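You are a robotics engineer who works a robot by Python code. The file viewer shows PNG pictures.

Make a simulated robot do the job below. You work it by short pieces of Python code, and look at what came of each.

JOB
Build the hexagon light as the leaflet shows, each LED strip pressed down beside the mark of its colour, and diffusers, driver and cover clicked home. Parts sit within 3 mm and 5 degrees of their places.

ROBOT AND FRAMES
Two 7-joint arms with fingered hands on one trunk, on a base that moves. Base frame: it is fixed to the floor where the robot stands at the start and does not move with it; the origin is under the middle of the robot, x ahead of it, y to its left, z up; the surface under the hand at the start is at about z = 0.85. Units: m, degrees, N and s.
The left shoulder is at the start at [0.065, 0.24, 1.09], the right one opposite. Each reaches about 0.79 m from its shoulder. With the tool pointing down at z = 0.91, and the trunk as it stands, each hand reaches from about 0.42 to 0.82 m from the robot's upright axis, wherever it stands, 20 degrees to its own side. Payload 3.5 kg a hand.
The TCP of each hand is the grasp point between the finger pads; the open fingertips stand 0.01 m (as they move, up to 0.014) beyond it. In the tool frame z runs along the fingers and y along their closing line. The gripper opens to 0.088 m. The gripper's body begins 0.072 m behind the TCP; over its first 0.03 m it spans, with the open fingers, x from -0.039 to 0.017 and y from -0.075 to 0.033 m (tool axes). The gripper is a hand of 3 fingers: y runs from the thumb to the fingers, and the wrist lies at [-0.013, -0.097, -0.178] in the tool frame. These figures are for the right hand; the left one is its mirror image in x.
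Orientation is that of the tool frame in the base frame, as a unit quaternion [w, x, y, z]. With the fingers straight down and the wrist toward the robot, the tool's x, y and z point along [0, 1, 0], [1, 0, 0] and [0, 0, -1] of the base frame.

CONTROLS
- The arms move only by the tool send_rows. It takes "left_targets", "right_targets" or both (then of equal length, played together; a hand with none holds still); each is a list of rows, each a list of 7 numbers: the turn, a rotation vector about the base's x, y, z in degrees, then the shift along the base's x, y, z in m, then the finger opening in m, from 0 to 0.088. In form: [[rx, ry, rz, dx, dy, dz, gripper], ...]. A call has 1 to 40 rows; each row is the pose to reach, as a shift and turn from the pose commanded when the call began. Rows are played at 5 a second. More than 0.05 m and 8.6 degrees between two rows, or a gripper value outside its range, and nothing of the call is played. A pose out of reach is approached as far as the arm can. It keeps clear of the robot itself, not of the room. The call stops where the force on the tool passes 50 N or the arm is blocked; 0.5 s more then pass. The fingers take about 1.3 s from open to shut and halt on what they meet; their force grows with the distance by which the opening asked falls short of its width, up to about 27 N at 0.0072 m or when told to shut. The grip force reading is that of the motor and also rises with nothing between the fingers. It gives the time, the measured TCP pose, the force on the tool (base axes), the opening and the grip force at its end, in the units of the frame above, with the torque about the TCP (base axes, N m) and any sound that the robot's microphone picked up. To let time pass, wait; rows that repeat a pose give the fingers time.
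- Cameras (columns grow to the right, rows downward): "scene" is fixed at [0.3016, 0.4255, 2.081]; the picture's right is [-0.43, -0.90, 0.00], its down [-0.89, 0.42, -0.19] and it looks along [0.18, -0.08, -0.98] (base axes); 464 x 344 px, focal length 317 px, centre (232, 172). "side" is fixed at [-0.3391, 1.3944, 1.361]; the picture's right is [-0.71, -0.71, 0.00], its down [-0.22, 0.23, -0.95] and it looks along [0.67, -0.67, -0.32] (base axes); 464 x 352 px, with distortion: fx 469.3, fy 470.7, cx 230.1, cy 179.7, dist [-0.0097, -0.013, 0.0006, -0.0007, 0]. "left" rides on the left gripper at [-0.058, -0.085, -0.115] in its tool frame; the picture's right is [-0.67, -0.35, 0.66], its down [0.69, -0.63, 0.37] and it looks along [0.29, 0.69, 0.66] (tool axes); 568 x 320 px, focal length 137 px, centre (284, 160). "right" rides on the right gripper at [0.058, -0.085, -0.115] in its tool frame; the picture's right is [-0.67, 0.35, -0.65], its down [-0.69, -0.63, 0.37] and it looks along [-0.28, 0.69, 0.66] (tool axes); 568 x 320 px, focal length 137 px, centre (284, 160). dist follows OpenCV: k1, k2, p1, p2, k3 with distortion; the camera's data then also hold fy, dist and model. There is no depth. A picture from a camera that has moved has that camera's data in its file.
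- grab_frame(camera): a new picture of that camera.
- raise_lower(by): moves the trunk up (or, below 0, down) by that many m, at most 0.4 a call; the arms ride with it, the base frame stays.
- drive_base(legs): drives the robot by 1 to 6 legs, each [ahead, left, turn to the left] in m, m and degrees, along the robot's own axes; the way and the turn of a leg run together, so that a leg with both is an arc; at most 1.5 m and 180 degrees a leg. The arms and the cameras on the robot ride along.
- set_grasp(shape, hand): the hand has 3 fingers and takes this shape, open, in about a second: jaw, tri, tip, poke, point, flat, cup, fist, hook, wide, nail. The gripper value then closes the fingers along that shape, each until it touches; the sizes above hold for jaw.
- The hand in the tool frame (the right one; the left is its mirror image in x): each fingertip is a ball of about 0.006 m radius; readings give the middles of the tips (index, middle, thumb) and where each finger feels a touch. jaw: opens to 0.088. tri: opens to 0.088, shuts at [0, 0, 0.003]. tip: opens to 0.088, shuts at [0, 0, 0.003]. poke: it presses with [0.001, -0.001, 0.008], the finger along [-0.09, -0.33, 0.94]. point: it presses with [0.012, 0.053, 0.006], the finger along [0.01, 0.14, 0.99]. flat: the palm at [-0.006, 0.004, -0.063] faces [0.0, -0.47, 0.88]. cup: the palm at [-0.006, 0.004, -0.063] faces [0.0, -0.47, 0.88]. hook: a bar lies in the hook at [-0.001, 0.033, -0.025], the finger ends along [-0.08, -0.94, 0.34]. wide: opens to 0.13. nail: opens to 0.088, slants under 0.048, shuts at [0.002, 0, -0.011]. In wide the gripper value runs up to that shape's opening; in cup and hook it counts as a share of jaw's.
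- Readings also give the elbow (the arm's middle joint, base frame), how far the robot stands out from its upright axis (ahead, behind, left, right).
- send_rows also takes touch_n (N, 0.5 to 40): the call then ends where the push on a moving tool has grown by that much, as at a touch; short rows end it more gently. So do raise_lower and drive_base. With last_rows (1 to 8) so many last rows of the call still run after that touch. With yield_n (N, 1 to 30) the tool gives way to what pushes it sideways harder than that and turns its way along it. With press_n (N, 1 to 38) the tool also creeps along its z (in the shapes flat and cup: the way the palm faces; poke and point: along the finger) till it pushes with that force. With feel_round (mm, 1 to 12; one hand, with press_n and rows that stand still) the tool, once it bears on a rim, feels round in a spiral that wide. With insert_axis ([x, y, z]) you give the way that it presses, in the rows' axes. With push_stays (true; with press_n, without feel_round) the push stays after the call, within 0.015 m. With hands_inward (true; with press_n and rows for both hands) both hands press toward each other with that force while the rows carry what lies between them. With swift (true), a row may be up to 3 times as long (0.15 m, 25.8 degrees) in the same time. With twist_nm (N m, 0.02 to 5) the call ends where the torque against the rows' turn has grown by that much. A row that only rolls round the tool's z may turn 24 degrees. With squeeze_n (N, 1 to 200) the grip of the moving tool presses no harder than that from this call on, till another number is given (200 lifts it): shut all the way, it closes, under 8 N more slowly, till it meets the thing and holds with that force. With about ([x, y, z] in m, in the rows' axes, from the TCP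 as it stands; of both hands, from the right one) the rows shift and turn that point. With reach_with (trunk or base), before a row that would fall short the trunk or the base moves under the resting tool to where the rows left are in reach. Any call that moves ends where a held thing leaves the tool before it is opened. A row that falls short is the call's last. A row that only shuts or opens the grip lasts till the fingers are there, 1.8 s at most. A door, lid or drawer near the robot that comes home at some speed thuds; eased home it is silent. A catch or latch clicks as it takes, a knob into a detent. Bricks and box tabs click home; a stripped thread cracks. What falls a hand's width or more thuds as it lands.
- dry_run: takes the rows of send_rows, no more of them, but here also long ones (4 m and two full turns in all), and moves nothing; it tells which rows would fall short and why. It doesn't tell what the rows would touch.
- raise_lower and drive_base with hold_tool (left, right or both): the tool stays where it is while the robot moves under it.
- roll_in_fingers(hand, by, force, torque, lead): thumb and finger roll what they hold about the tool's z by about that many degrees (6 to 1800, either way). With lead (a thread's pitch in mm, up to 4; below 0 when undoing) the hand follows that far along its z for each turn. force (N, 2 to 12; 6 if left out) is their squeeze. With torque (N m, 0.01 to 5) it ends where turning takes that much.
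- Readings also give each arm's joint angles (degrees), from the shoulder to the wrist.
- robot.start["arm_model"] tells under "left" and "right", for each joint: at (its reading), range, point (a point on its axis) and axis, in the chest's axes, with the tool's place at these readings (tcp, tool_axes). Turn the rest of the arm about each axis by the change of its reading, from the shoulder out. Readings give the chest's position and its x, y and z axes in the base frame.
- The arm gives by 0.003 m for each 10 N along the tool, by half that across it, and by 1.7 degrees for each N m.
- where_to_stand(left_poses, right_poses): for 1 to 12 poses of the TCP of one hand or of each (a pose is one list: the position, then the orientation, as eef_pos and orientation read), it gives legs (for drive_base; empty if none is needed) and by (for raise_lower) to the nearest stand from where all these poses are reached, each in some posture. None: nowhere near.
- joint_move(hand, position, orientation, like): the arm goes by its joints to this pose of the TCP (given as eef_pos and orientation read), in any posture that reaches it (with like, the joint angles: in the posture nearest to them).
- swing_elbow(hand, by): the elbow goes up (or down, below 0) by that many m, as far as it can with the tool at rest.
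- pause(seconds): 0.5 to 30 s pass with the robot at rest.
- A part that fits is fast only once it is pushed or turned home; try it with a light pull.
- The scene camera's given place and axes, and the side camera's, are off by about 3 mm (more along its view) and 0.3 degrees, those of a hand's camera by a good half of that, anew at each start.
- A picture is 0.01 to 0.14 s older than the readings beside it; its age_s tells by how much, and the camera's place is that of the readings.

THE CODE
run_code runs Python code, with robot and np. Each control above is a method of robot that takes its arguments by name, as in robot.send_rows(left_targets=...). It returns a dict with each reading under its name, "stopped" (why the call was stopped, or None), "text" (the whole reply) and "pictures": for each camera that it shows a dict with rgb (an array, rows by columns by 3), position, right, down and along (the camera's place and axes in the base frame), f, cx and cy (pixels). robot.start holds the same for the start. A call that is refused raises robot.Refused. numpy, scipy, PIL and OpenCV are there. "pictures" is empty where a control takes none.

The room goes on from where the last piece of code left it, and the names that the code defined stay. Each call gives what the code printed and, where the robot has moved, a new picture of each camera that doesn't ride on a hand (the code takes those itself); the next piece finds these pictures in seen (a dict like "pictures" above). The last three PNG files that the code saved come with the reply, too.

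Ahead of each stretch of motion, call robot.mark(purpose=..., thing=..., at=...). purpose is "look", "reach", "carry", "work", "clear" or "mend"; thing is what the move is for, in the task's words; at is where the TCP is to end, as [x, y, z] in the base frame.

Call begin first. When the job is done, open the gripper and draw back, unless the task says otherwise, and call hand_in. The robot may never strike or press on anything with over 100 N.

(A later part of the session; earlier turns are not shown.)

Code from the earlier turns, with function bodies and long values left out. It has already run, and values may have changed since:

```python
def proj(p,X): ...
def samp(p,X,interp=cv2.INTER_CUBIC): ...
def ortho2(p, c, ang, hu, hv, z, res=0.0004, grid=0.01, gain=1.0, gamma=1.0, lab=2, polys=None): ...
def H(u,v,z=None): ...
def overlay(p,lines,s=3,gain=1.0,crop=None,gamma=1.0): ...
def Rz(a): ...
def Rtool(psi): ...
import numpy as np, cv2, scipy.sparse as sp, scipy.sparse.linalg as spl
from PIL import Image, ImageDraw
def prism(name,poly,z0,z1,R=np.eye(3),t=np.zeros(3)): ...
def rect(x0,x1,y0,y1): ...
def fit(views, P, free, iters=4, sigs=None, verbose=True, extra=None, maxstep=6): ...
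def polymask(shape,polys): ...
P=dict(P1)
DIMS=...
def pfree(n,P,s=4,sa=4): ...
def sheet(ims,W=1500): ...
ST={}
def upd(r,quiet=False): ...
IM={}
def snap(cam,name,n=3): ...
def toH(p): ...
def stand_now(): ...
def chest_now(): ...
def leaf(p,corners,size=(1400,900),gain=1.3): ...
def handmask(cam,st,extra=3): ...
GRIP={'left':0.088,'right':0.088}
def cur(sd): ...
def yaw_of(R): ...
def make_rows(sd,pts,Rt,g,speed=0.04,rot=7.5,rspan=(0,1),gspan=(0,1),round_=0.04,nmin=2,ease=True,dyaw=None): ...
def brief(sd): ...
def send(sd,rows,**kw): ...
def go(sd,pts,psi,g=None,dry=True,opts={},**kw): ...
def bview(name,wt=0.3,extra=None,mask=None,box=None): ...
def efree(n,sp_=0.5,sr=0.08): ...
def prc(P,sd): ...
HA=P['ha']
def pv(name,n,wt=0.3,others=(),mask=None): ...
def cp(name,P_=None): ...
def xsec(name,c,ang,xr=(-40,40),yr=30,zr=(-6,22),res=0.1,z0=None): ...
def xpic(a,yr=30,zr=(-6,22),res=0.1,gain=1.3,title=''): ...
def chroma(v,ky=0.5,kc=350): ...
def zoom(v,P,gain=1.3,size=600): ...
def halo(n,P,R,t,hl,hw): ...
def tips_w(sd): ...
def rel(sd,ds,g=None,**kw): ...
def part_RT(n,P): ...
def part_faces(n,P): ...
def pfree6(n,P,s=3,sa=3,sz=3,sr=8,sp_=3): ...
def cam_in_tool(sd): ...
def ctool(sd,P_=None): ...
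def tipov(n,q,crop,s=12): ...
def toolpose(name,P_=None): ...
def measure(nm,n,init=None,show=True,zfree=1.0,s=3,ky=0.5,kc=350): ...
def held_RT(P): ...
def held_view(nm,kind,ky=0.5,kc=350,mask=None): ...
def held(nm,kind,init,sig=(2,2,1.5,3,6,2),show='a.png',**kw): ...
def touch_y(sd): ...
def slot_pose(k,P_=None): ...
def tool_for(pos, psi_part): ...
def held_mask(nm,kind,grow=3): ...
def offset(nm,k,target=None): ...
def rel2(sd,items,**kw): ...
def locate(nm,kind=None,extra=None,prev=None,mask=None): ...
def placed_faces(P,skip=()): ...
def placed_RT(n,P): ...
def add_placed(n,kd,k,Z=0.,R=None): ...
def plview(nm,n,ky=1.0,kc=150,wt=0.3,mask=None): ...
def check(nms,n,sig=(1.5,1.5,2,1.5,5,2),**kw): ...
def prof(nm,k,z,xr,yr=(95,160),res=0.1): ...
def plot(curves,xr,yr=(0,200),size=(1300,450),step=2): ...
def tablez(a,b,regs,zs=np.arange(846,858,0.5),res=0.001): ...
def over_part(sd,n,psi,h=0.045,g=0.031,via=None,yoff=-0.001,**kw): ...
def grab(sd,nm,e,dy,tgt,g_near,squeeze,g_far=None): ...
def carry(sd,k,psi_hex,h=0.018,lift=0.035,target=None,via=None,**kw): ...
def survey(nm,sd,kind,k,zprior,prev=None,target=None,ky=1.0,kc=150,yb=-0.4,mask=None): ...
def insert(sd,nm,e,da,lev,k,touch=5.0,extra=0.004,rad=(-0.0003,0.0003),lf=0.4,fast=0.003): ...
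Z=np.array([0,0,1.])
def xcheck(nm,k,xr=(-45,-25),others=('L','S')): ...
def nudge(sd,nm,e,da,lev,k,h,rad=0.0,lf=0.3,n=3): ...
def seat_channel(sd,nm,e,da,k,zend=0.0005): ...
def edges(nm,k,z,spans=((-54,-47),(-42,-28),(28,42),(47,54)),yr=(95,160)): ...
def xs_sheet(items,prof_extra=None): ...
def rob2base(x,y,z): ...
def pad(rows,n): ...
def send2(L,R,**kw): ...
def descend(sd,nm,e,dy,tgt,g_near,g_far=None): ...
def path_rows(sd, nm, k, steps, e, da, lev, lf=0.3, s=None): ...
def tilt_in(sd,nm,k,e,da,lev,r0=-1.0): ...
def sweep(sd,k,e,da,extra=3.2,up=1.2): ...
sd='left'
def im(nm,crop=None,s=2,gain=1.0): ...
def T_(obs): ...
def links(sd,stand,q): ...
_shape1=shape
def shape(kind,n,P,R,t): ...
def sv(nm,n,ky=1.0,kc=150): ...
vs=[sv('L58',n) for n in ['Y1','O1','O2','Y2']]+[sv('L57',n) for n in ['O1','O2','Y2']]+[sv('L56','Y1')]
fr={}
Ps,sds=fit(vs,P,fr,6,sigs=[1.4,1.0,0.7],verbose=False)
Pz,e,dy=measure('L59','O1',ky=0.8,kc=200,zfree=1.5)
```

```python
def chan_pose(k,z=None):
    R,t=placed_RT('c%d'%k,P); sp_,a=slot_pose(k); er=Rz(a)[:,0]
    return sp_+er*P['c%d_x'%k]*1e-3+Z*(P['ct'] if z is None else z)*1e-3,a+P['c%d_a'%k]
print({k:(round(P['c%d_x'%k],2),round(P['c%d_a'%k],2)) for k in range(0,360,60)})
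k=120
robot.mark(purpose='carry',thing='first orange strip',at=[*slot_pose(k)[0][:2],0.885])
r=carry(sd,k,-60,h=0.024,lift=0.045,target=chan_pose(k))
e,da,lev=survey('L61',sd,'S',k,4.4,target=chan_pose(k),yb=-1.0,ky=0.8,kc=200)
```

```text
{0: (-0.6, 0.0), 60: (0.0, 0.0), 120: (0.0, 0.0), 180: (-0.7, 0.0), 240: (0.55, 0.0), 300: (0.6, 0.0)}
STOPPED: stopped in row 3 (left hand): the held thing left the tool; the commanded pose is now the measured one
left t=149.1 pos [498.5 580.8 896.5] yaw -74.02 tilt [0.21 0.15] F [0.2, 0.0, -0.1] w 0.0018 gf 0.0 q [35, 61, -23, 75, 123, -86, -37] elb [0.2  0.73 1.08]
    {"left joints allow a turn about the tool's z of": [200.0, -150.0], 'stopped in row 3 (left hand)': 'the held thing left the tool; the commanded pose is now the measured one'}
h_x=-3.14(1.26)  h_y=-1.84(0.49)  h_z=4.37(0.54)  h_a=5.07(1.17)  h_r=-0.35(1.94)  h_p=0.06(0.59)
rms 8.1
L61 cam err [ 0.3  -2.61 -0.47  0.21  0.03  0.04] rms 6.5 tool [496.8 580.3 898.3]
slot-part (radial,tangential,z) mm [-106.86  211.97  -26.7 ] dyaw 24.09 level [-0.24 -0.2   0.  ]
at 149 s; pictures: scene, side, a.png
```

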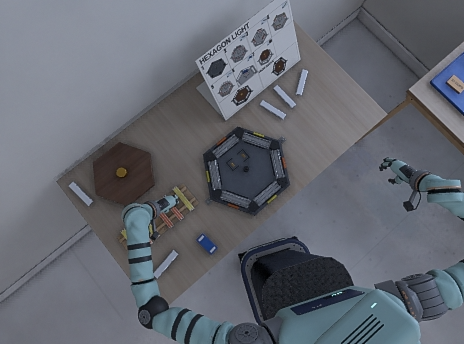

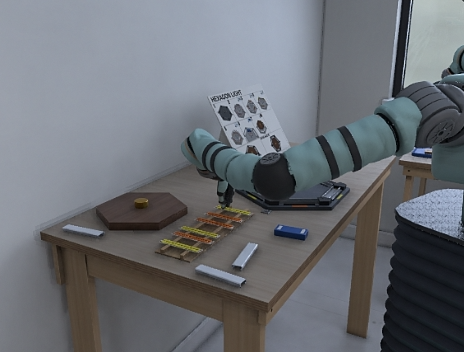

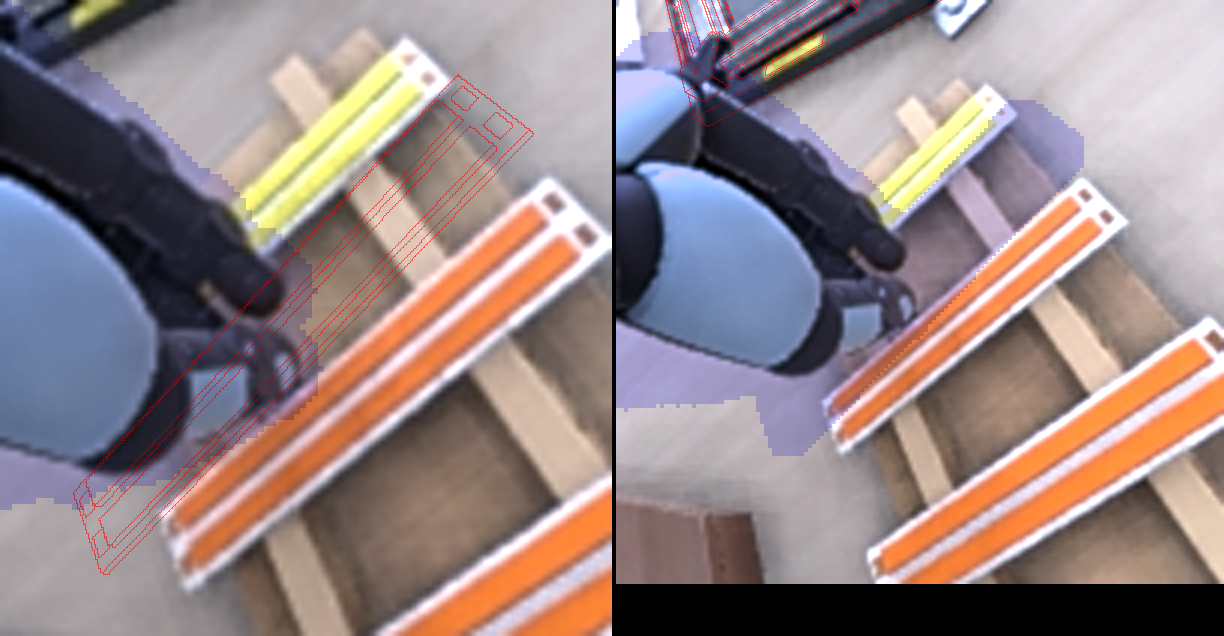

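```python
for i in range(6): P['L61e%d'%i]=0.
Pz,e,dy=measure('L61','O1',ky=0.8,kc=200,zfree=1.0)
Pz2,_,_=measure('L61','O2',ky=0.8,kc=200,zfree=1.0,show=False)
t,R=toolpose('L60'); print('at grip',np.round((t+R@np.array([-4.1,-0.96,4.42])*1e-3)*1000,1),yaw_of(R)+90+3.73)
Pz2,_,_=measure('L60','O2',ky=0.8,kc=200,zfree=1.0,show=False)
print(r['text'])
```

```text
O1_x=497.74(0.50)  O1_y=586.41(0.41)  O1_a=15.98(0.23)  O1_z=-0.48(0.71)
L61 tool [498.8 582.5 897.1] part in tool [ 0.1 -3.9 31.9] dyaw -0.06 rms 8.5
O2_x=485.45(0.16)  O2_y=635.28(0.10)  O2_a=14.98(0.06)  O2_z=-1.17(0.46)
L61 tool [498.8 582.5 897.1] part in tool [  1.7 -54.3  32.8] dyaw -1.05 rms 5.9
at grip [495.9 586.5 867. ] 18.95190895315987
O2_x=483.35(0.12)  O2_y=633.59(0.13)  O2_a=15.02(0.06)  O2_z=0.35(0.38)
L60 tool [500.1 586.6 871.4] part in tool [ -3.8 -49.7   5.2] dyaw -0.20 rms 5.3
time_s: 149.1
left_eef_pos: [0.4985, 0.5808, 0.8965]
left_orientation: [-0.002, 0.99, 0.139, -0.001]
left_wrist_force: [0.2, 0.0, -0.1]
left_torque: [-0.02, 0.02, 0.0]
left_width: 0.0018
left_finger_force: 0.0
left_shape: jaw
left_fingertips: [[-0.0051, 0.0069, 0.0024], [0.0079, 0.0048, 0.0036], [0.0001, -0.0076, 0.0012]]
left_joint angles: [35.5, 61.3, -23.0, 75.4, 123.0, -86.4, -37.2]
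left_elbow: [0.1984, 0.7295, 1.0825]
right_eef_pos: [0.2663, -0.1078, 1.0793]
right_orientation: [-0.001, 0.695, 0.719, -0.001]
right_wrist_force: [-0.3, 0.2, -0.2]
right_torque: [0.02, 0.0, 0.01]
right_width: 0.0285
right_finger_force: 0.1
right_shape: jaw
right_fingertips: [[0.0046, 0.0218, 0.0031], [-0.0099, 0.0204, 0.0039], [-0.0006, -0.0219, 0.0026]]
right_joint angles: [-1.0, 88.7, 22.1, 133.4, 104.1, -84.8, 59.4]
right_elbow: [-0.0739, -0.2608, 1.1963]
left joints allow a turn about the tool's z of: [200.0, -150.0]
trunk travel left (down, up): [-0.271, 0.184]
robot x, y, heading: [-0.0575, 0.2823, -8.3]
stands out: [0.541, 0.254, 0.554, 0.607]
chest position: [-0.0582, 0.2842, 1.1948]
chest axes: [[0.9852, -0.1437, -0.0934], [0.1443, 0.9895, -0.0005], [0.0925, -0.013, 0.9956]]
stopped in row 3 (left hand): the held thing left the tool; the commanded pose is now the measured one
at 149 s; pictures: a.png
```

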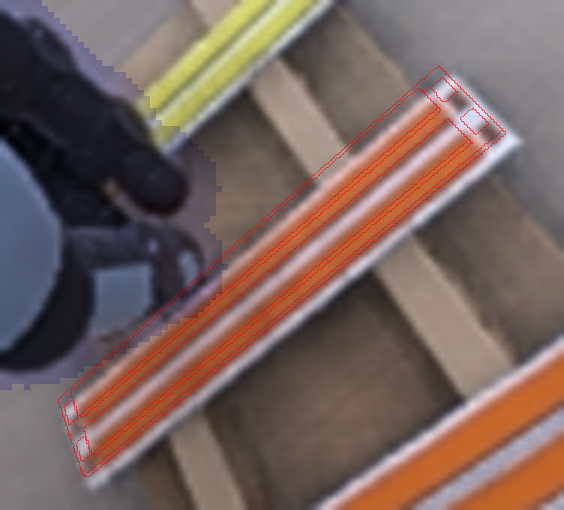

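```python
Pi=dict(P); Pi['O1_x']+=1.0; Pi['O1_y']+=6; Pi['O1_a']=16.3
Pz,e,dy=measure('L61','O1',init=Pi,ky=0.8,kc=200,zfree=1.0)
snap('side','D61',n=6)
sheet([im('L59',(255,145,320,225),9,1.8),im('L60',(255,145,320,225),9,1.8),im('L61',(255,145,320,225),9,1.8),im('D61',(195,165,250,225),10,1.6)],1300).save('b.png')
```

```text
O1_x=496.31(0.27)  O1_y=590.01(0.32)  O1_a=15.93(0.11)  O1_z=-0.69(0.61)
L61 tool [498.8 582.5 897.1] part in tool [-0.3 -7.8 32.2] dyaw -0.11 rms 4.8
at 149 s; pictures: a.png, b.png
```

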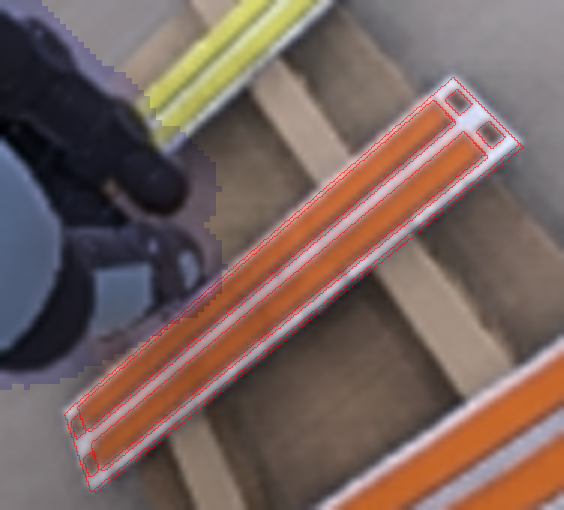

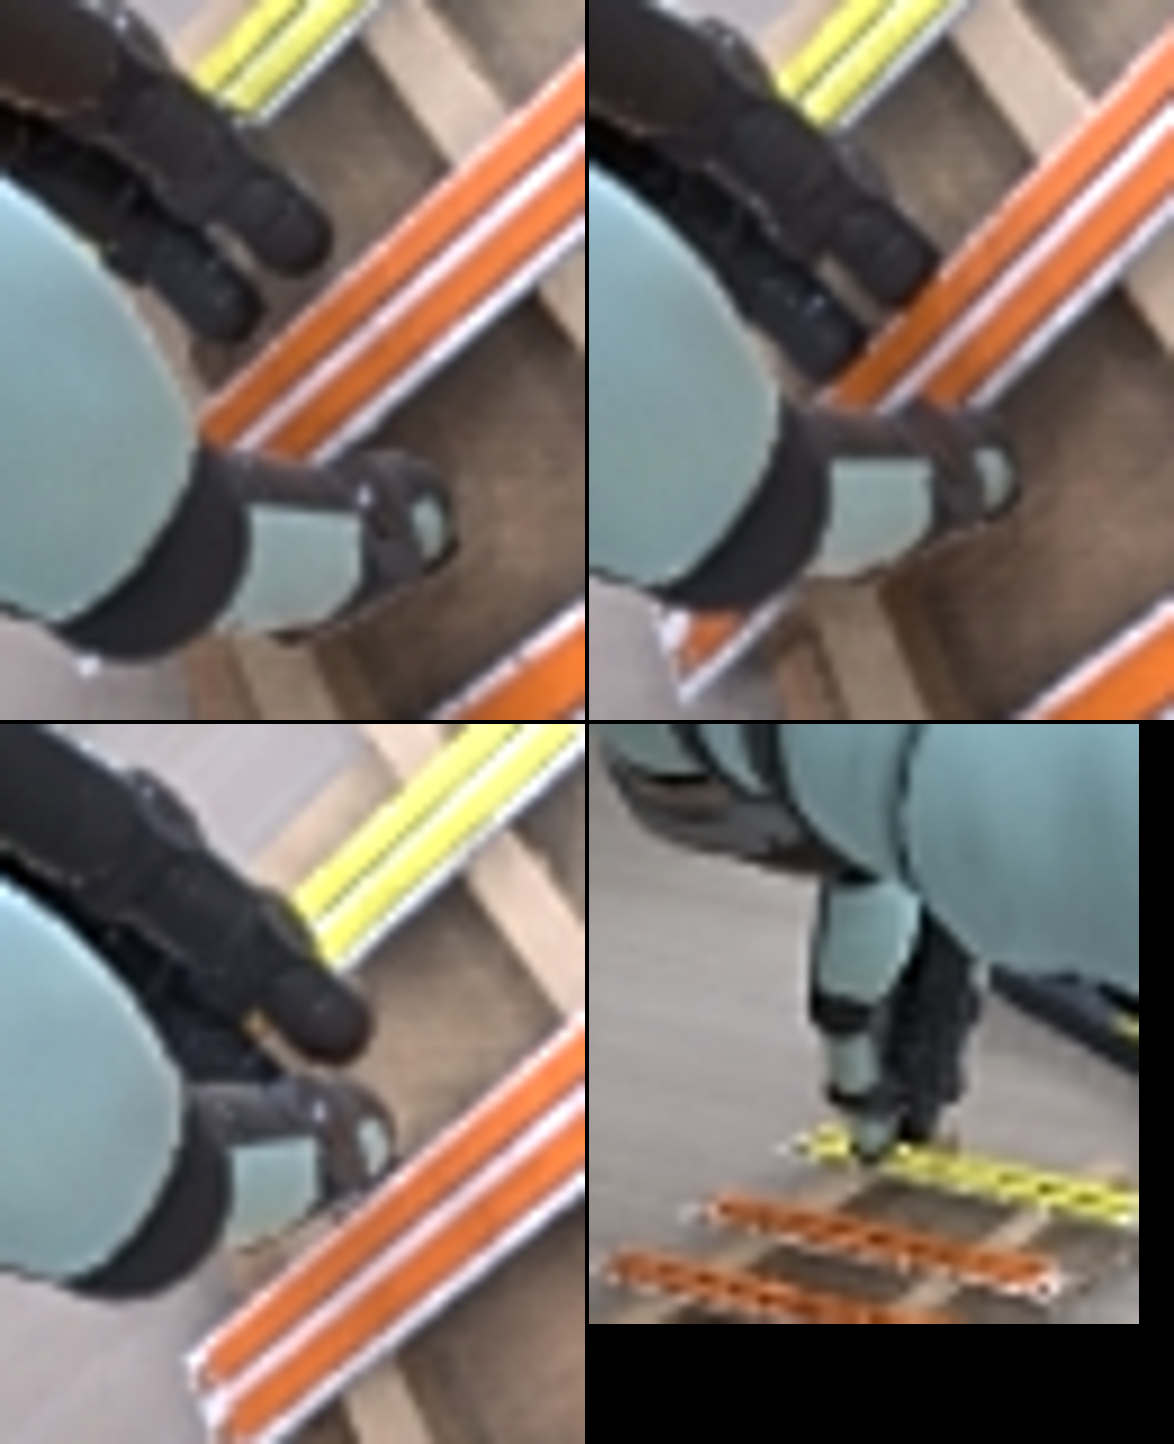

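```python
for k_ in ('O1_x','O1_y','O1_a'): P[k_]=Pz[k_]
P['O1_x']-=1.5; P['O1_y']-=1.0
robot.mark(purpose='mend',thing='first orange strip',at=[0.521,0.596,0.862])
r=upd(robot.set_grasp(shape='nail',hand='left')); GRIP[sd]=0.088; brief(sd); print(ST['left_fingertips'])
snap(sd,'L62')
psi=P['O1_a']-90
t=np.array([P['O1_x'],P['O1_y'],P['zt']+P['sz']+22])*1e-3+0.0265*Rtool(psi)[:,0]
r=go(sd,[t],psi,0.028,nmin=5)
print(ST['left_fingertips'])
snap(sd,'L63'); snap('side','D63',n=6)
sheet([im('L62',(200,110,380,280),4,1.6),im('L63',(230,125,340,235),7,1.8)],1500).save('a.png')
im('D63',(190,150,260,230),10,1.6).save('b.png')
```

```text
left t=150.0 pos [498.  580.5 896.9] yaw -74.02 tilt [0.23 0.03] F [0.2, 0.3, -0.5] w 0.0801 gf 0.1 q [35, 61, -23, 75, 122, -86, -37] elb [0.2  0.73 1.08]
[[-0.0006, 0.0464, 0.0031], [0.007, -0.0033, -0.0378], [-0.0005, -0.048, 0.0021]]
left t=151.9 pos [520.1 595.7 887.9] yaw -74.02 tilt [0.23 0.03] F [0.4, 0.4, -0.9] w 0.0307 gf 2.5 q [39, 58, -23, 64, 123, -89, -42] elb [0.22 0.71 1.08]
    {"left joints allow a turn about the tool's z of": [40.0, -160.0]}
[[-0.0017, 0.0202, -0.0102], [0.0084, -0.0029, -0.0396], [-0.0011, -0.0226, -0.0118]]
at 152 s; pictures: scene, side, a.png, b.png
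```

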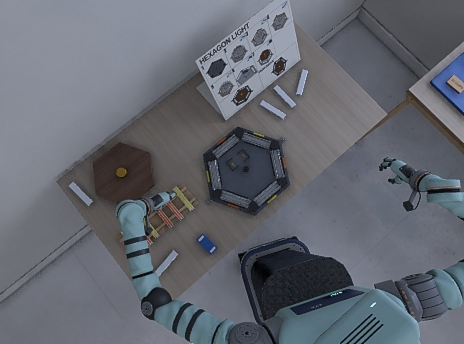

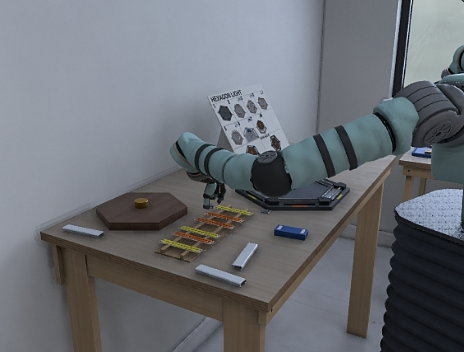

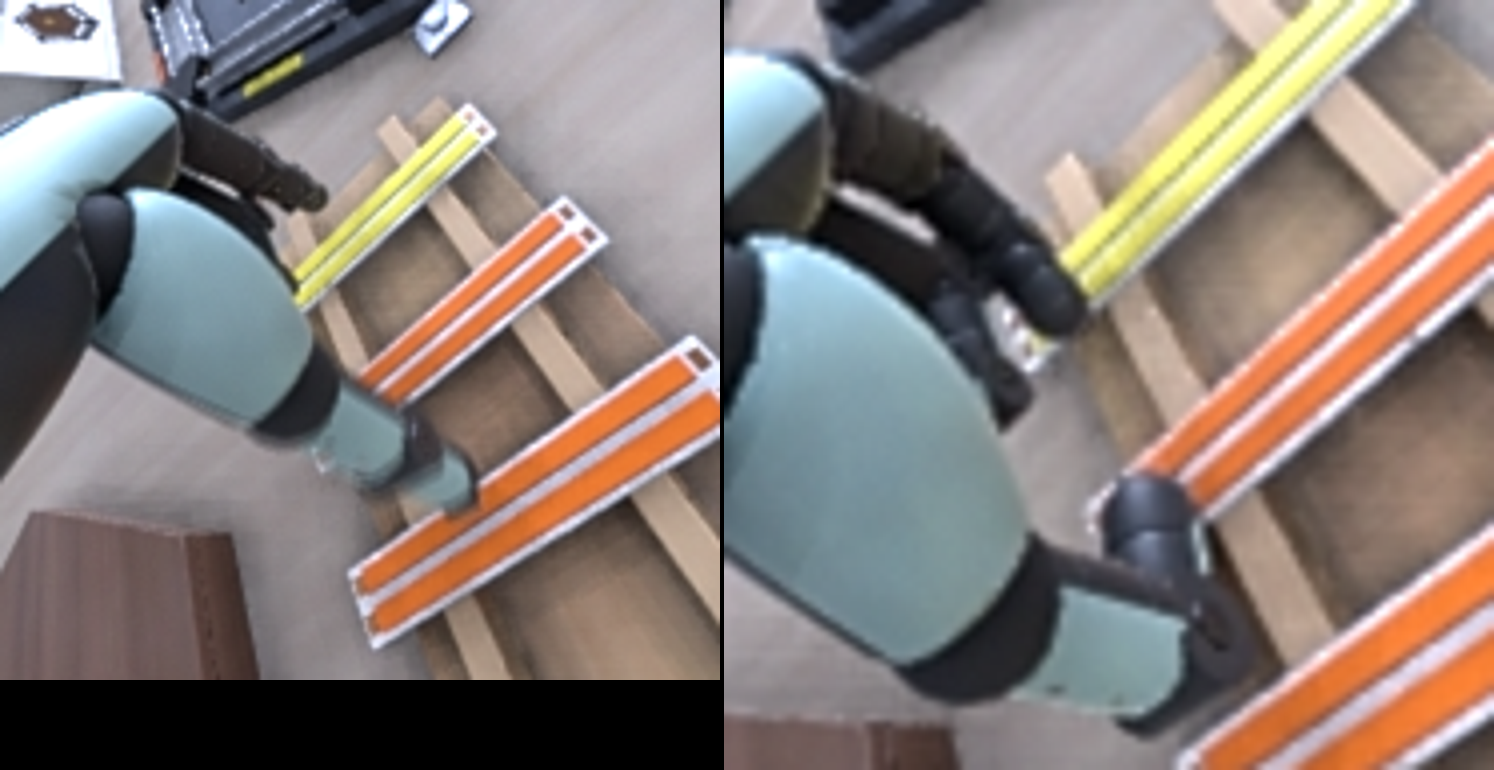

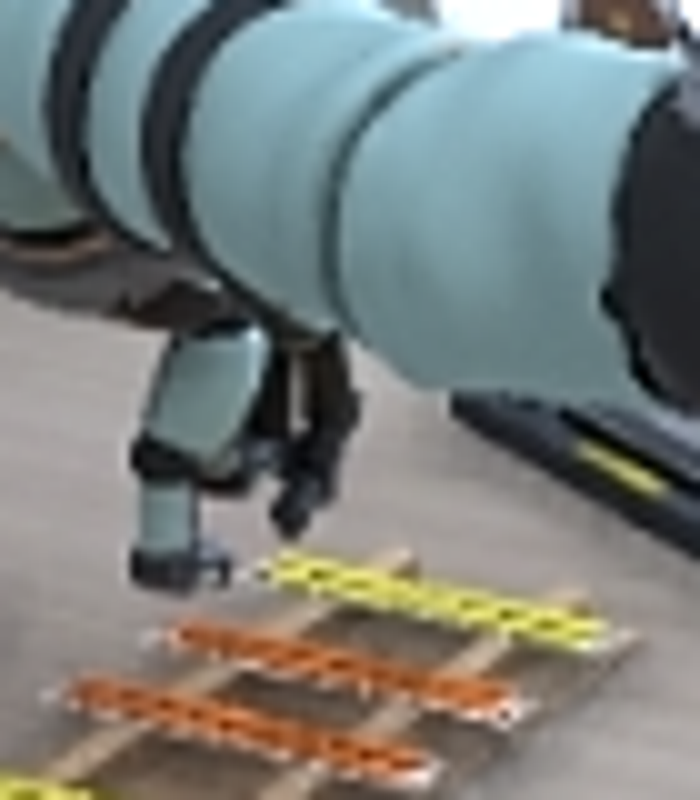

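```python
q=ctool('left'); 
def side_view(nm,x0=-0.001,yr=(-0.07,0.06),zr=(-0.06,0.02),res=0.00012,gain=1.9):
    q=ctool(IM[nm]['cam']); q['rgb']=IM[nm]['rgb']
    ys=np.arange(yr[0],yr[1],res); zs=np.arange(zr[0],zr[1],res); Zz,Y=np.meshgrid(zs,ys,indexing='ij')
    a=samp(q,np.stack([np.full_like(Y,x0),Y,Zz],-1)); I=Image.fromarray(np.clip(a*gain,0,255).astype(np.uint8)); d=ImageDraw.Draw(I,'RGBA')
    for y in np.arange(np.ceil(yr[0]*100),yr[1]*100)/100: d.line([((y-yr[0])/res,0),((y-yr[0])/res,I.height)],fill=(0,255,255,60)); d.text(((y-yr[0])/res+2,2),'%d'%round(y*1000),fill='yellow')
    for z in np.arange(np.ceil(zr[0]*100),zr[1]*100)/100: d.line([(0,(z-zr[0])/res),(I.width,(z-zr[0])/res)],fill=(0,255,255,60)); d.text((2,(z-zr[0])/res+2),'%d'%round(z*1000),fill='yellow')
    for T in IM[nm]['st'][IM[nm]['cam']+'_fingertips']:
        T=np.array(T); c=q['position']; T=c+(T-c)*(x0-c[0])/(T[0]-c[0]); u,v=(T[1]-yr[0])/res,(T[2]-zr[0])/res; d.ellipse([u-4,v-4,u+4,v+4],outline='red')
    return I
side_view('L63').save('a.png')
t,R=toolpose('L63')
for i in range(6): P['D63e%d'%i]=P['D21e%d'%i]
T=np.array(ST['left_fingertips'])
L=[([t+R@x],'red') for x in T]+[([t+R@np.array([-0.001,y,-0.0118])],'yellow') for y in (-0.032,-0.042,-0.052)]
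overlay(cp('D63'),L,14,1.6,(195,180,235,220)).save('b.png')
```

```text
at 152 s; pictures: a.png, b.png
```

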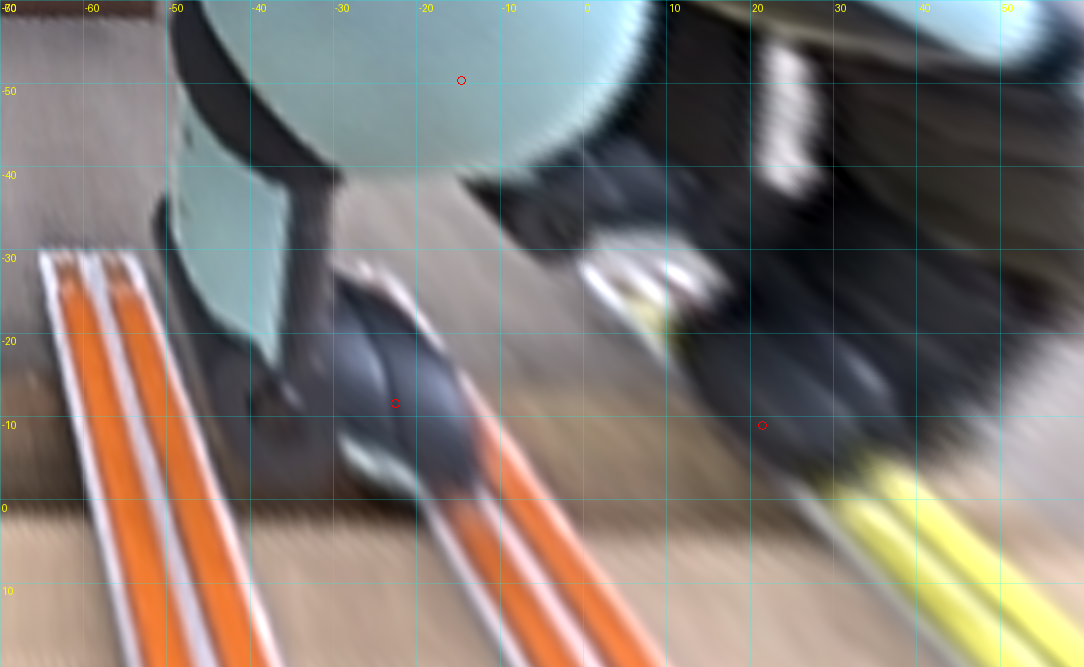

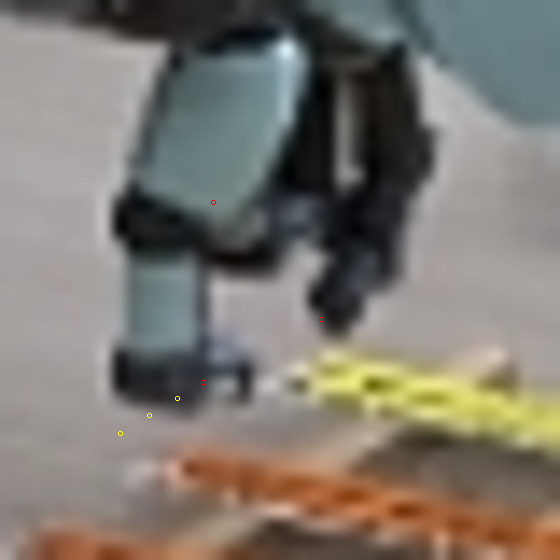

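```python
_hm0=handmask
def handmask(cam,st,extra=3):
    shp=st.get(cam+'_shape','jaw')
    if shp!='nail': return _hm0(cam,st,extra)
    sd=cam; sg=1 if sd=='left' else -1
    body=np.array([(0,128),(76,132),(150,163),(175,148),(205,135),(240,128),(250,135),(250,158),(268,172),(279,195),(262,224),(224,205),(205,228),(184,252),(178,295),(150,320),(0,320)],float)
    if sg<0: body[:,0]=568-body[:,0]
    m=polymask((320,568),[body]).astype(np.uint8); c=ctool(sd)
    tips=np.array(st[sd+'_fingertips'])
    def caps(a,b,ra,rb):
        for f in np.linspace(0,1,14):
            X=np.array(a)*(1-f)+np.array(b)*f; uv=proj(c,X); r=(ra*(1-f)+rb*f)*136.9/((X-c['position'])@c['along'])
            cv2.circle(m,(int(uv[0]),int(uv[1])),int(r*1.1+extra),1,-1)
    sl=np.clip(-(tips[2][2]-0.002)/0.012,0,1)
    kn=tips[2]+np.array([0,-0.006-0.0165*sl,-0.025+0.0125*sl]); caps(tips[2],kn,0.0065,0.009); caps(kn,[0,0.5*kn[1]-0.015,-0.055],0.010,0.011); caps([0,0.5*kn[1]-0.015,-0.055],[0,-0.025,-0.08],0.012,0.016)
    kn=tips[0]+np.array([0,0.004+0.014*sl,-0.02+0.009*sl]); caps(tips[0],kn,0.0065,0.008); caps(kn,[-0.003,0.04,-0.05],0.008,0.010); caps([-0.003,0.04,-0.05],[-0.003,0.03,-0.075],0.010,0.012)
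    caps(tips[1],[0.009,0.012,-0.03],0.007,0.008); caps([0.009,0.012,-0.03],[0.009,0.03,-0.05],0.008,0.01)
    return m>0
Pz,e,dy=measure('L63','O1',ky=0.8,kc=200,zfree=1.0)
t,R=toolpose('L63'); zr=(P['zt']+P['sz']+Pz['O1_z'])*1e-3
ortho2(cp('L63'),t,yaw_of(R)+90,0.06,0.07,zr,res=0.00016,gain=1.4,lab=1).save('b.png')
m=handmask('left',IM['L63']['st'],2); a=IM['L63']['rgb'].copy(); a[m]=a[m]*0.7+[0,0,70]
Image.fromarray(np.clip(a*1.4,0,255).astype(np.uint8)).crop((200,110,380,280)).resize((720,680)).save('c.png')
```

```text
O1_x=494.01(0.25)  O1_y=589.93(0.52)  O1_a=16.01(0.16)  O1_z=-0.10(0.76)
L63 tool [519.1 597.6 887.7] part in tool [-26.3   0.4  22.1] dyaw -0.03 rms 5.1
at 152 s; pictures: a.png, b.png, c.png
```

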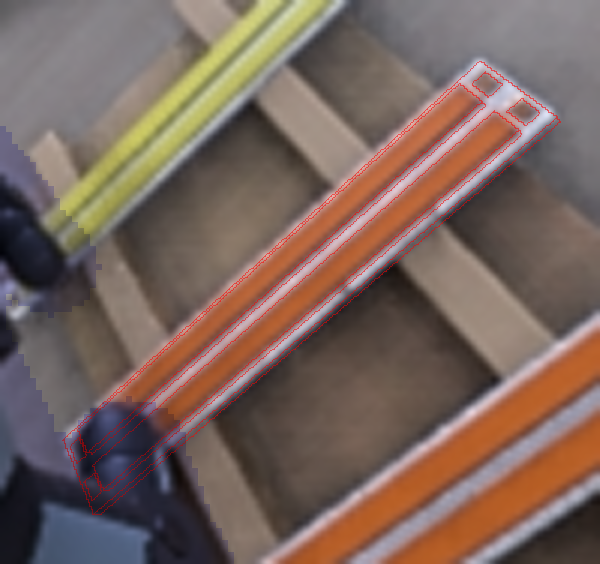

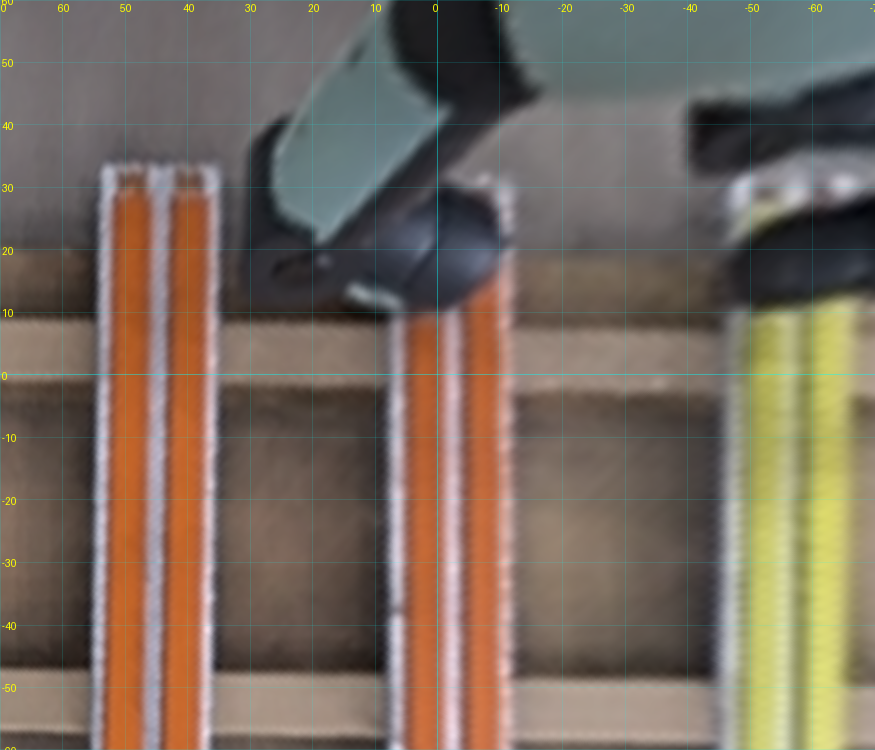

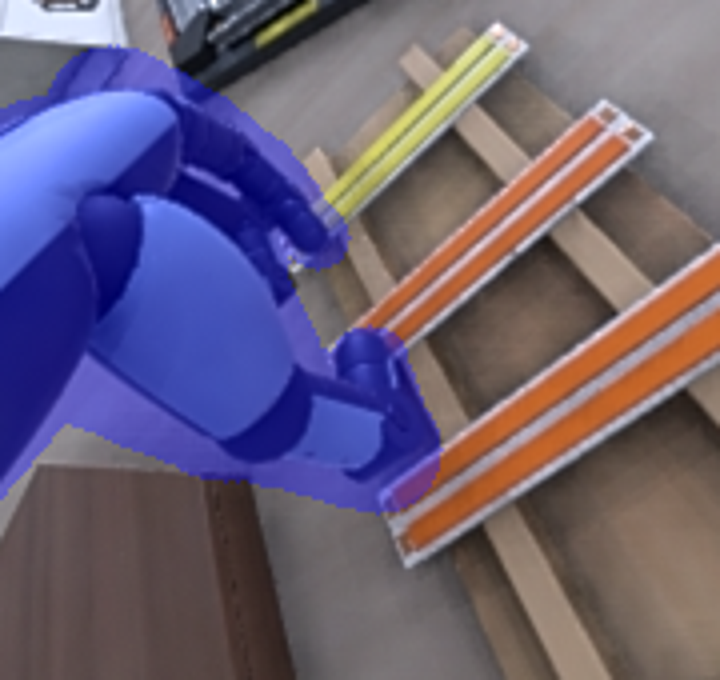

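```python
r=descend(sd,'L63',e,dy,(-31.3,-1.7,-3.5),0.028)
r=rel(sd,[Z*0]*3,press_n=3)
print(r['text'][-300:]); print(ST['left_fingertips'],ST.get('left_touch'))
snap(sd,'L64')
Pz,e,dy=measure('L64','O1',ky=0.8,kc=200,zfree=1.5)
```

```text
left t=153.4 pos [526.  595.6 862.5] yaw -74.13 tilt [-0.24  0.08] F [0.0, 0.1, 0.4] w 0.0286 gf 0.1 q [40, 54, -23, 59, 122, -88, -47] elb [0.22 0.7  1.07]
    {"left joints allow a turn about the tool's z of": [30.0, -200.0]}
left t=154.4 pos [524.8 594.8 859.1] yaw -74.01 tilt [-0.47  0.05] F [-0.7, -0.6, 0.9] w 0.0287 gf 0.0 q [40, 54, -23, 58, 122, -88, -47] elb [0.22 0.7  1.07]
    {'left_mean force': [0.05, 0.46, 0.22], 'left_touch': [[-0.0041, 0.016, -0.0047], None, None], 'right_mean force': [-0.07, 0.03, -0.37], "left joints allow a turn about the tool's z of": [30.0, -200.0]}
t the tool's z of: [30.0, -200.0]
trunk travel left (down, up): [-0.271, 0.184]
robot x, y, heading: [-0.0575, 0.2823, -8.3]
stands out: [0.566, 0.254, 0.544, 0.608]
chest position: [-0.0597, 0.2827, 1.195]
chest axes: [[0.9853, -0.1437, -0.0928], [0.1443, 0.9895, 0.0002], [0.0918, -0.0136, 0.9957]]
[[-0.001, 0.0203, -0.0111], [0.0084, -0.0029, -0.0396], [-0.0016, -0.0214, -0.0124]] [[-0.0041, 0.016, -0.0047], None, None]
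O1_x=493.91(0.17)  O1_y=588.62(0.40)  O1_a=16.02(0.12)  O1_z=0.96(0.47)
L64 tool [524.8 595.4 860.5] part in tool [-31.5  -2.   -6.1] dyaw 0.10 rms 4.7
at 154 s; pictures: scene, side, a.png
```

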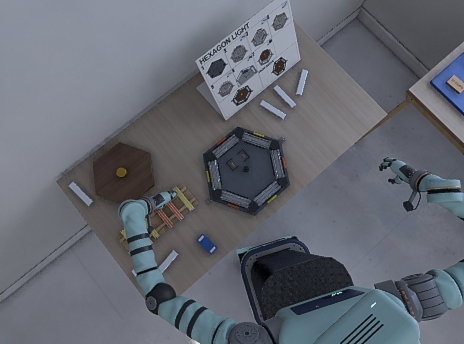

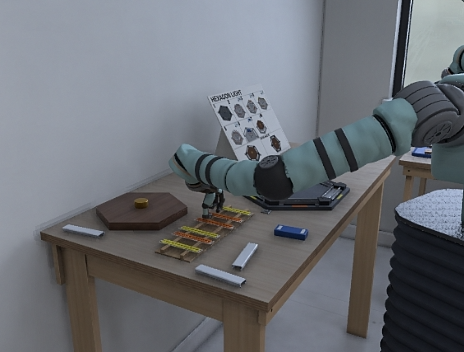

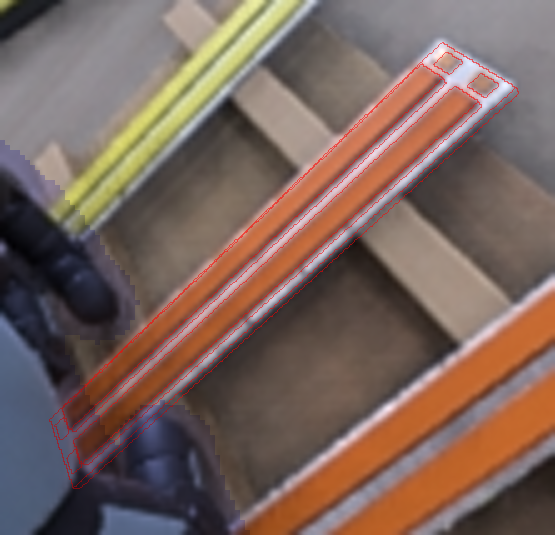

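```python
r=rel(sd,[Z*0]*6,g=[0.028,0.028,0.028,0,0,0],press_n=3,squeeze_n=5)
print(ST['left_fingertips'],ST.get('left_touch'))
snap(sd,'L65')
vh=held('L65','S',(-31.5,touch_y(sd)-1.2,-7.5,0,0,0),sig=(2,1.0,1.5,3,8,2.0),ky=0.8,kc=200)
```

```text
left t=156.1 pos [525.2 594.4 859.5] yaw -74.02 tilt [-0.34 -0.05] F [0.2, -1.1, 2.6] w 0.0145 gf 5.0 q [40, 54, -23, 58, 121, -88, -47] elb [0.22 0.7  1.07]
    {'left_mean force': [0.09, -0.37, 2.79], 'left_touch': [[-0.0032, 0.0081, -0.006], None, [-0.0026, -0.0096, -0.0066]], 'right_mean force': [-0.19, -0.16, 0.06], "left joints allow a turn about the tool's z of": [30.0, -200.0]}
[[-0.0019, 0.0123, -0.0103], [0.0084, -0.0029, -0.0396], [-0.0016, -0.0148, -0.0104]] [[-0.0032, 0.0081, -0.006], None, [-0.0026, -0.0096, -0.0066]]
h_x=-31.22(0.28)  h_y=-4.68(0.37)  h_z=-8.95(0.46)  h_a=0.47(0.81)  h_r=0.77(1.10)  h_p=-0.53(1.02)
rms 5.0
at 156 s; pictures: scene, side, a.png
```

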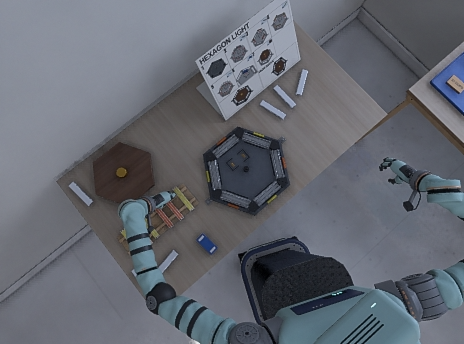

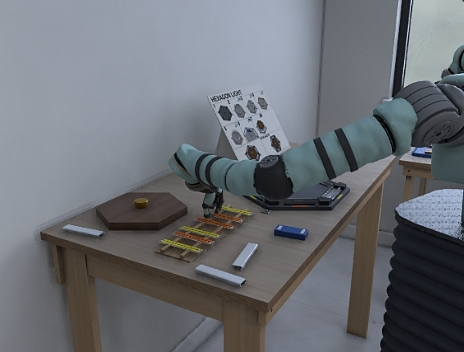

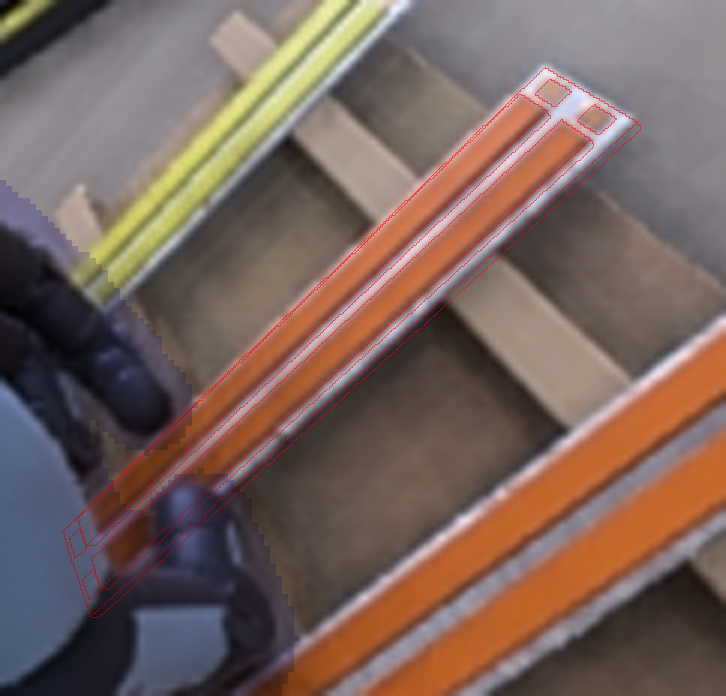

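```python
robot.mark(purpose='carry',thing='first orange strip',at=[*slot_pose(120)[0][:2],0.875])
r=rel(sd,[Z*0.004,Z*0.011,Z*0.019,Z*0.027,Z*0.033])
print(ST['left_fingertips'],ST.get('left_touch'))
snap(sd,'L66')
vh=held('L66','S',(-31.3,-3.0,-7.5,0,0,0),sig=(2,1.5,1.5,3,8,4.0),ky=0.8,kc=200)
snap('side','D66',n=6); im('D66',(180,160,260,230),10,1.6).save('b.png')
```

```text
left t=157.5 pos [525.7 595.2 890.7] yaw -74.02 tilt [-0.34 -0.05] F [-0.2, -0.4, -0.1] w 0.0124 gf 4.3 q [40, 57, -23, 63, 124, -90, -42] elb [0.22 0.71 1.08]
    {'left_touch': [[0.001, 0.0081, -0.0054], None, [0.0015, -0.0106, -0.0055]], "left joints allow a turn about the tool's z of": [40.0, -160.0]}
[[-0.002, 0.0114, -0.01], [0.0081, -0.0021, -0.0492], [-0.0016, -0.0148, -0.0104]] [[0.001, 0.0081, -0.0054], None, [0.0015, -0.0106, -0.0055]]
h_x=-30.97(1.63)  h_y=-4.44(0.91)  h_z=-6.65(1.18)  h_a=-4.05(1.91)  h_r=5.67(3.91)  h_p=-3.84(2.73)
rms 11.6
at 158 s; pictures: scene, side, a.png, b.png
```

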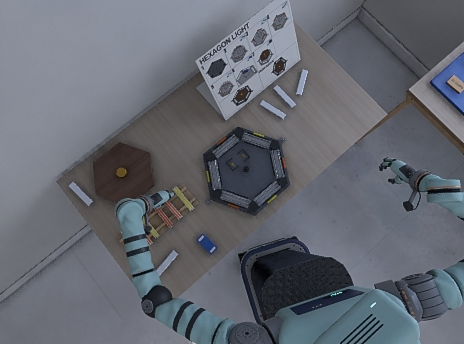

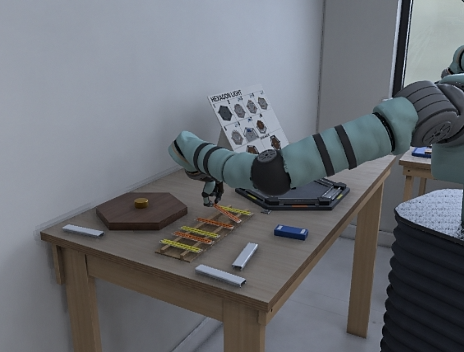

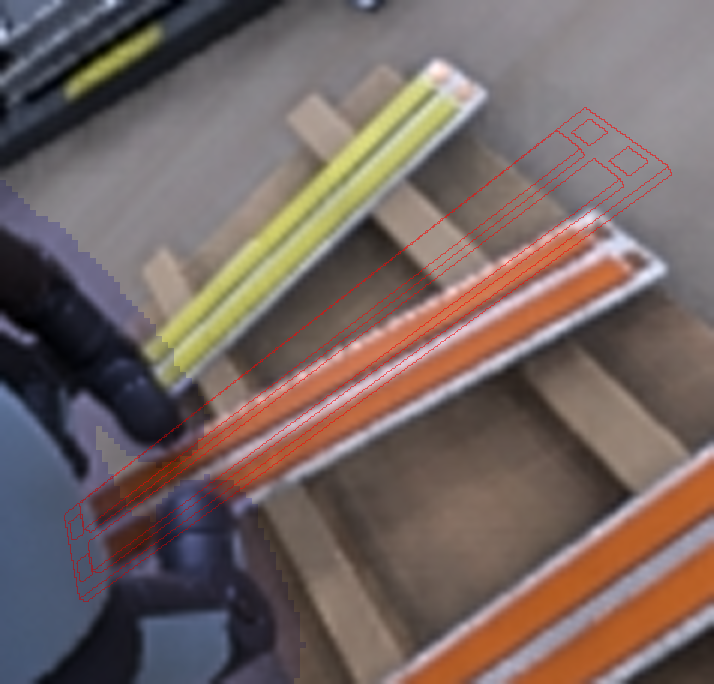

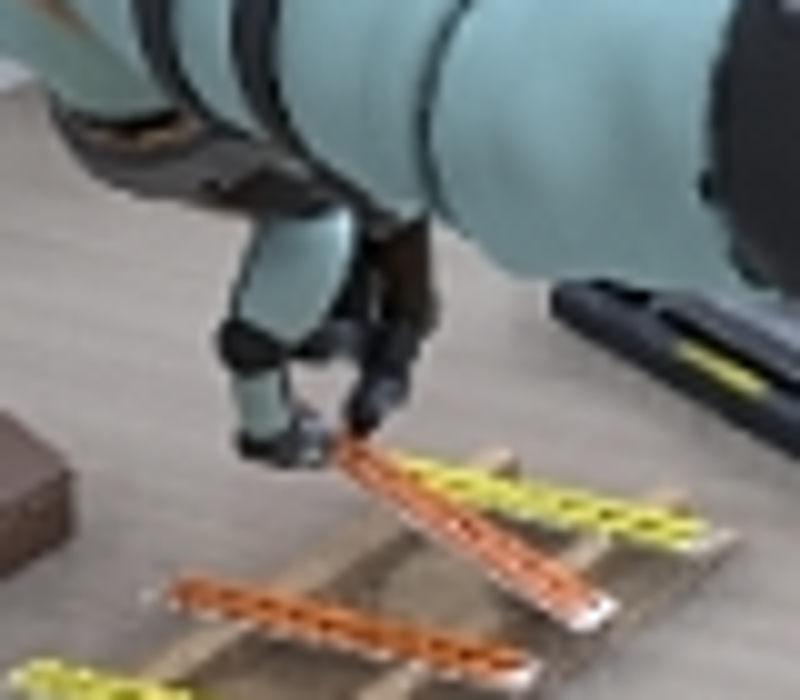

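```python
best=None
for pp in (-30,-22,-15,15,22,30):
    s=np.sign(pp); a=np.radians(abs(pp))
    init=(-2-29.3*np.cos(a),-2.5,-6.5+29.3*np.sin(a),0,0,pp)
    for k_,x in zip('xyzarp',init): P['h_'+k_]=x
    Rh,th=held_RT(P); end=th+Rh@np.array([-0.0565,0,0]); end2=th+Rh@np.array([0.0565,0,0])
    if (end[2]>end2[2])!=(end[0]<end2[0]): continue
    print(pp,np.round(end*1000),np.round(end2*1000))
    vh=held('L66','S',init,sig=(3,1.5,4,4,8,8.0),ky=0.8,kc=200,show=None)
    if best is None or vh.rms<best[0]: best=(vh.rms,{k_:P[k_] for k_ in P if k_.startswith('h_')},vh)
P.update(best[1]); zoom(best[2],P,size=750).save('a.png')
t,R=toolpose('L66'); Rh,th=held_RT(P)
for s in (-56.5,-27,0,29,56.5):
    X=t+R@(th+Rh@np.array([s*1e-3,0,0])); print(s,np.round(np.array(toH(X))*1000,1),'z-zt %.1f'%(X[2]*1000-P['zt']))
```

```text
-30 [-76.  -3.  36.] [ 22.  -2. -20.]
h_x=-28.95(0.64)  h_y=-2.26(0.78)  h_z=8.57(1.22)  h_a=-0.01(1.02)  h_r=-2.91(1.68)  h_p=-22.55(1.37)
rms 4.6
-22 [-82.  -3.  26.] [ 23.  -2. -17.]
h_x=-28.68(0.72)  h_y=-3.06(0.86)  h_z=7.09(1.38)  h_a=-0.22(1.17)  h_r=3.23(1.87)  h_p=-22.16(1.58)
rms 7.0
-15 [-85.  -3.  16.] [ 24.  -2. -14.]
h_x=-27.63(1.20)  h_y=-2.63(1.11)  h_z=2.00(1.77)  h_a=0.25(1.76)  h_r=8.66(3.10)  h_p=-21.63(2.40)
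rms 9.4
-56.5 [ 20.6 312.2] z-zt 9.0
-27 [ 47.8 312.8] z-zt 20.2
0 [ 72.8 313.3] z-zt 30.5
29 [ 99.6 313.8] z-zt 41.6
56.5 [125.  314.4] z-zt 52.1
at 158 s; pictures: a.png
```

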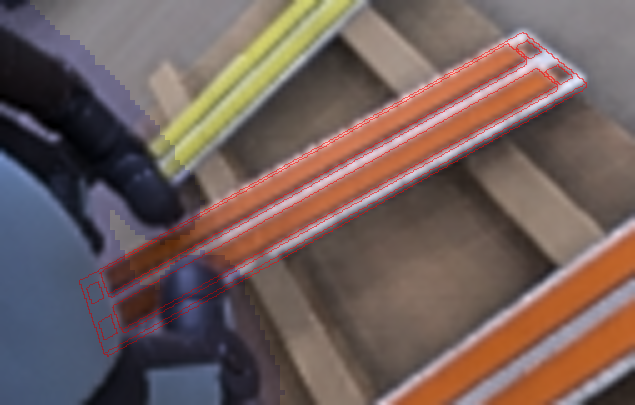

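```python
h0={k_:P[k_] for k_ in P if k_.startswith('h_')}
r=upd(robot.pause(seconds=2.0)); brief(sd); print(ST['left_fingertips'],ST.get('left_touch'))
snap(sd,'L67')
vh=held('L67','S',tuple(h0['h_'+k_] for k_ in 'xyzarp'),sig=(3,1.5,4,4,8,8.0),ky=0.8,kc=200,show=None)
sheet([im('L66',(255,140,365,215),6,1.5),im('L67',(255,140,365,215),6,1.5)],1400).save('a.png')
```

```text
left t=159.5 pos [525.8 595.  890.5] yaw -74.02 tilt [-0.34 -0.05] F [0.0, -0.1, -0.1] w 0.0122 gf 4.6 q [40, 57, -23, 63, 124, -90, -42] elb [0.22 0.71 1.08]
[[-0.002, 0.0114, -0.01], [0.0081, -0.0021, -0.0492], [-0.0016, -0.0148, -0.0104]] [[0.0013, 0.0074, -0.0057], None, [0.0012, -0.0102, -0.005]]
h_x=-28.80(0.63)  h_y=-1.62(0.77)  h_z=7.95(1.22)  h_a=0.61(0.97)  h_r=-2.35(1.69)  h_p=-21.27(1.32)
rms 4.6
at 160 s; pictures: scene, side, a.png
```

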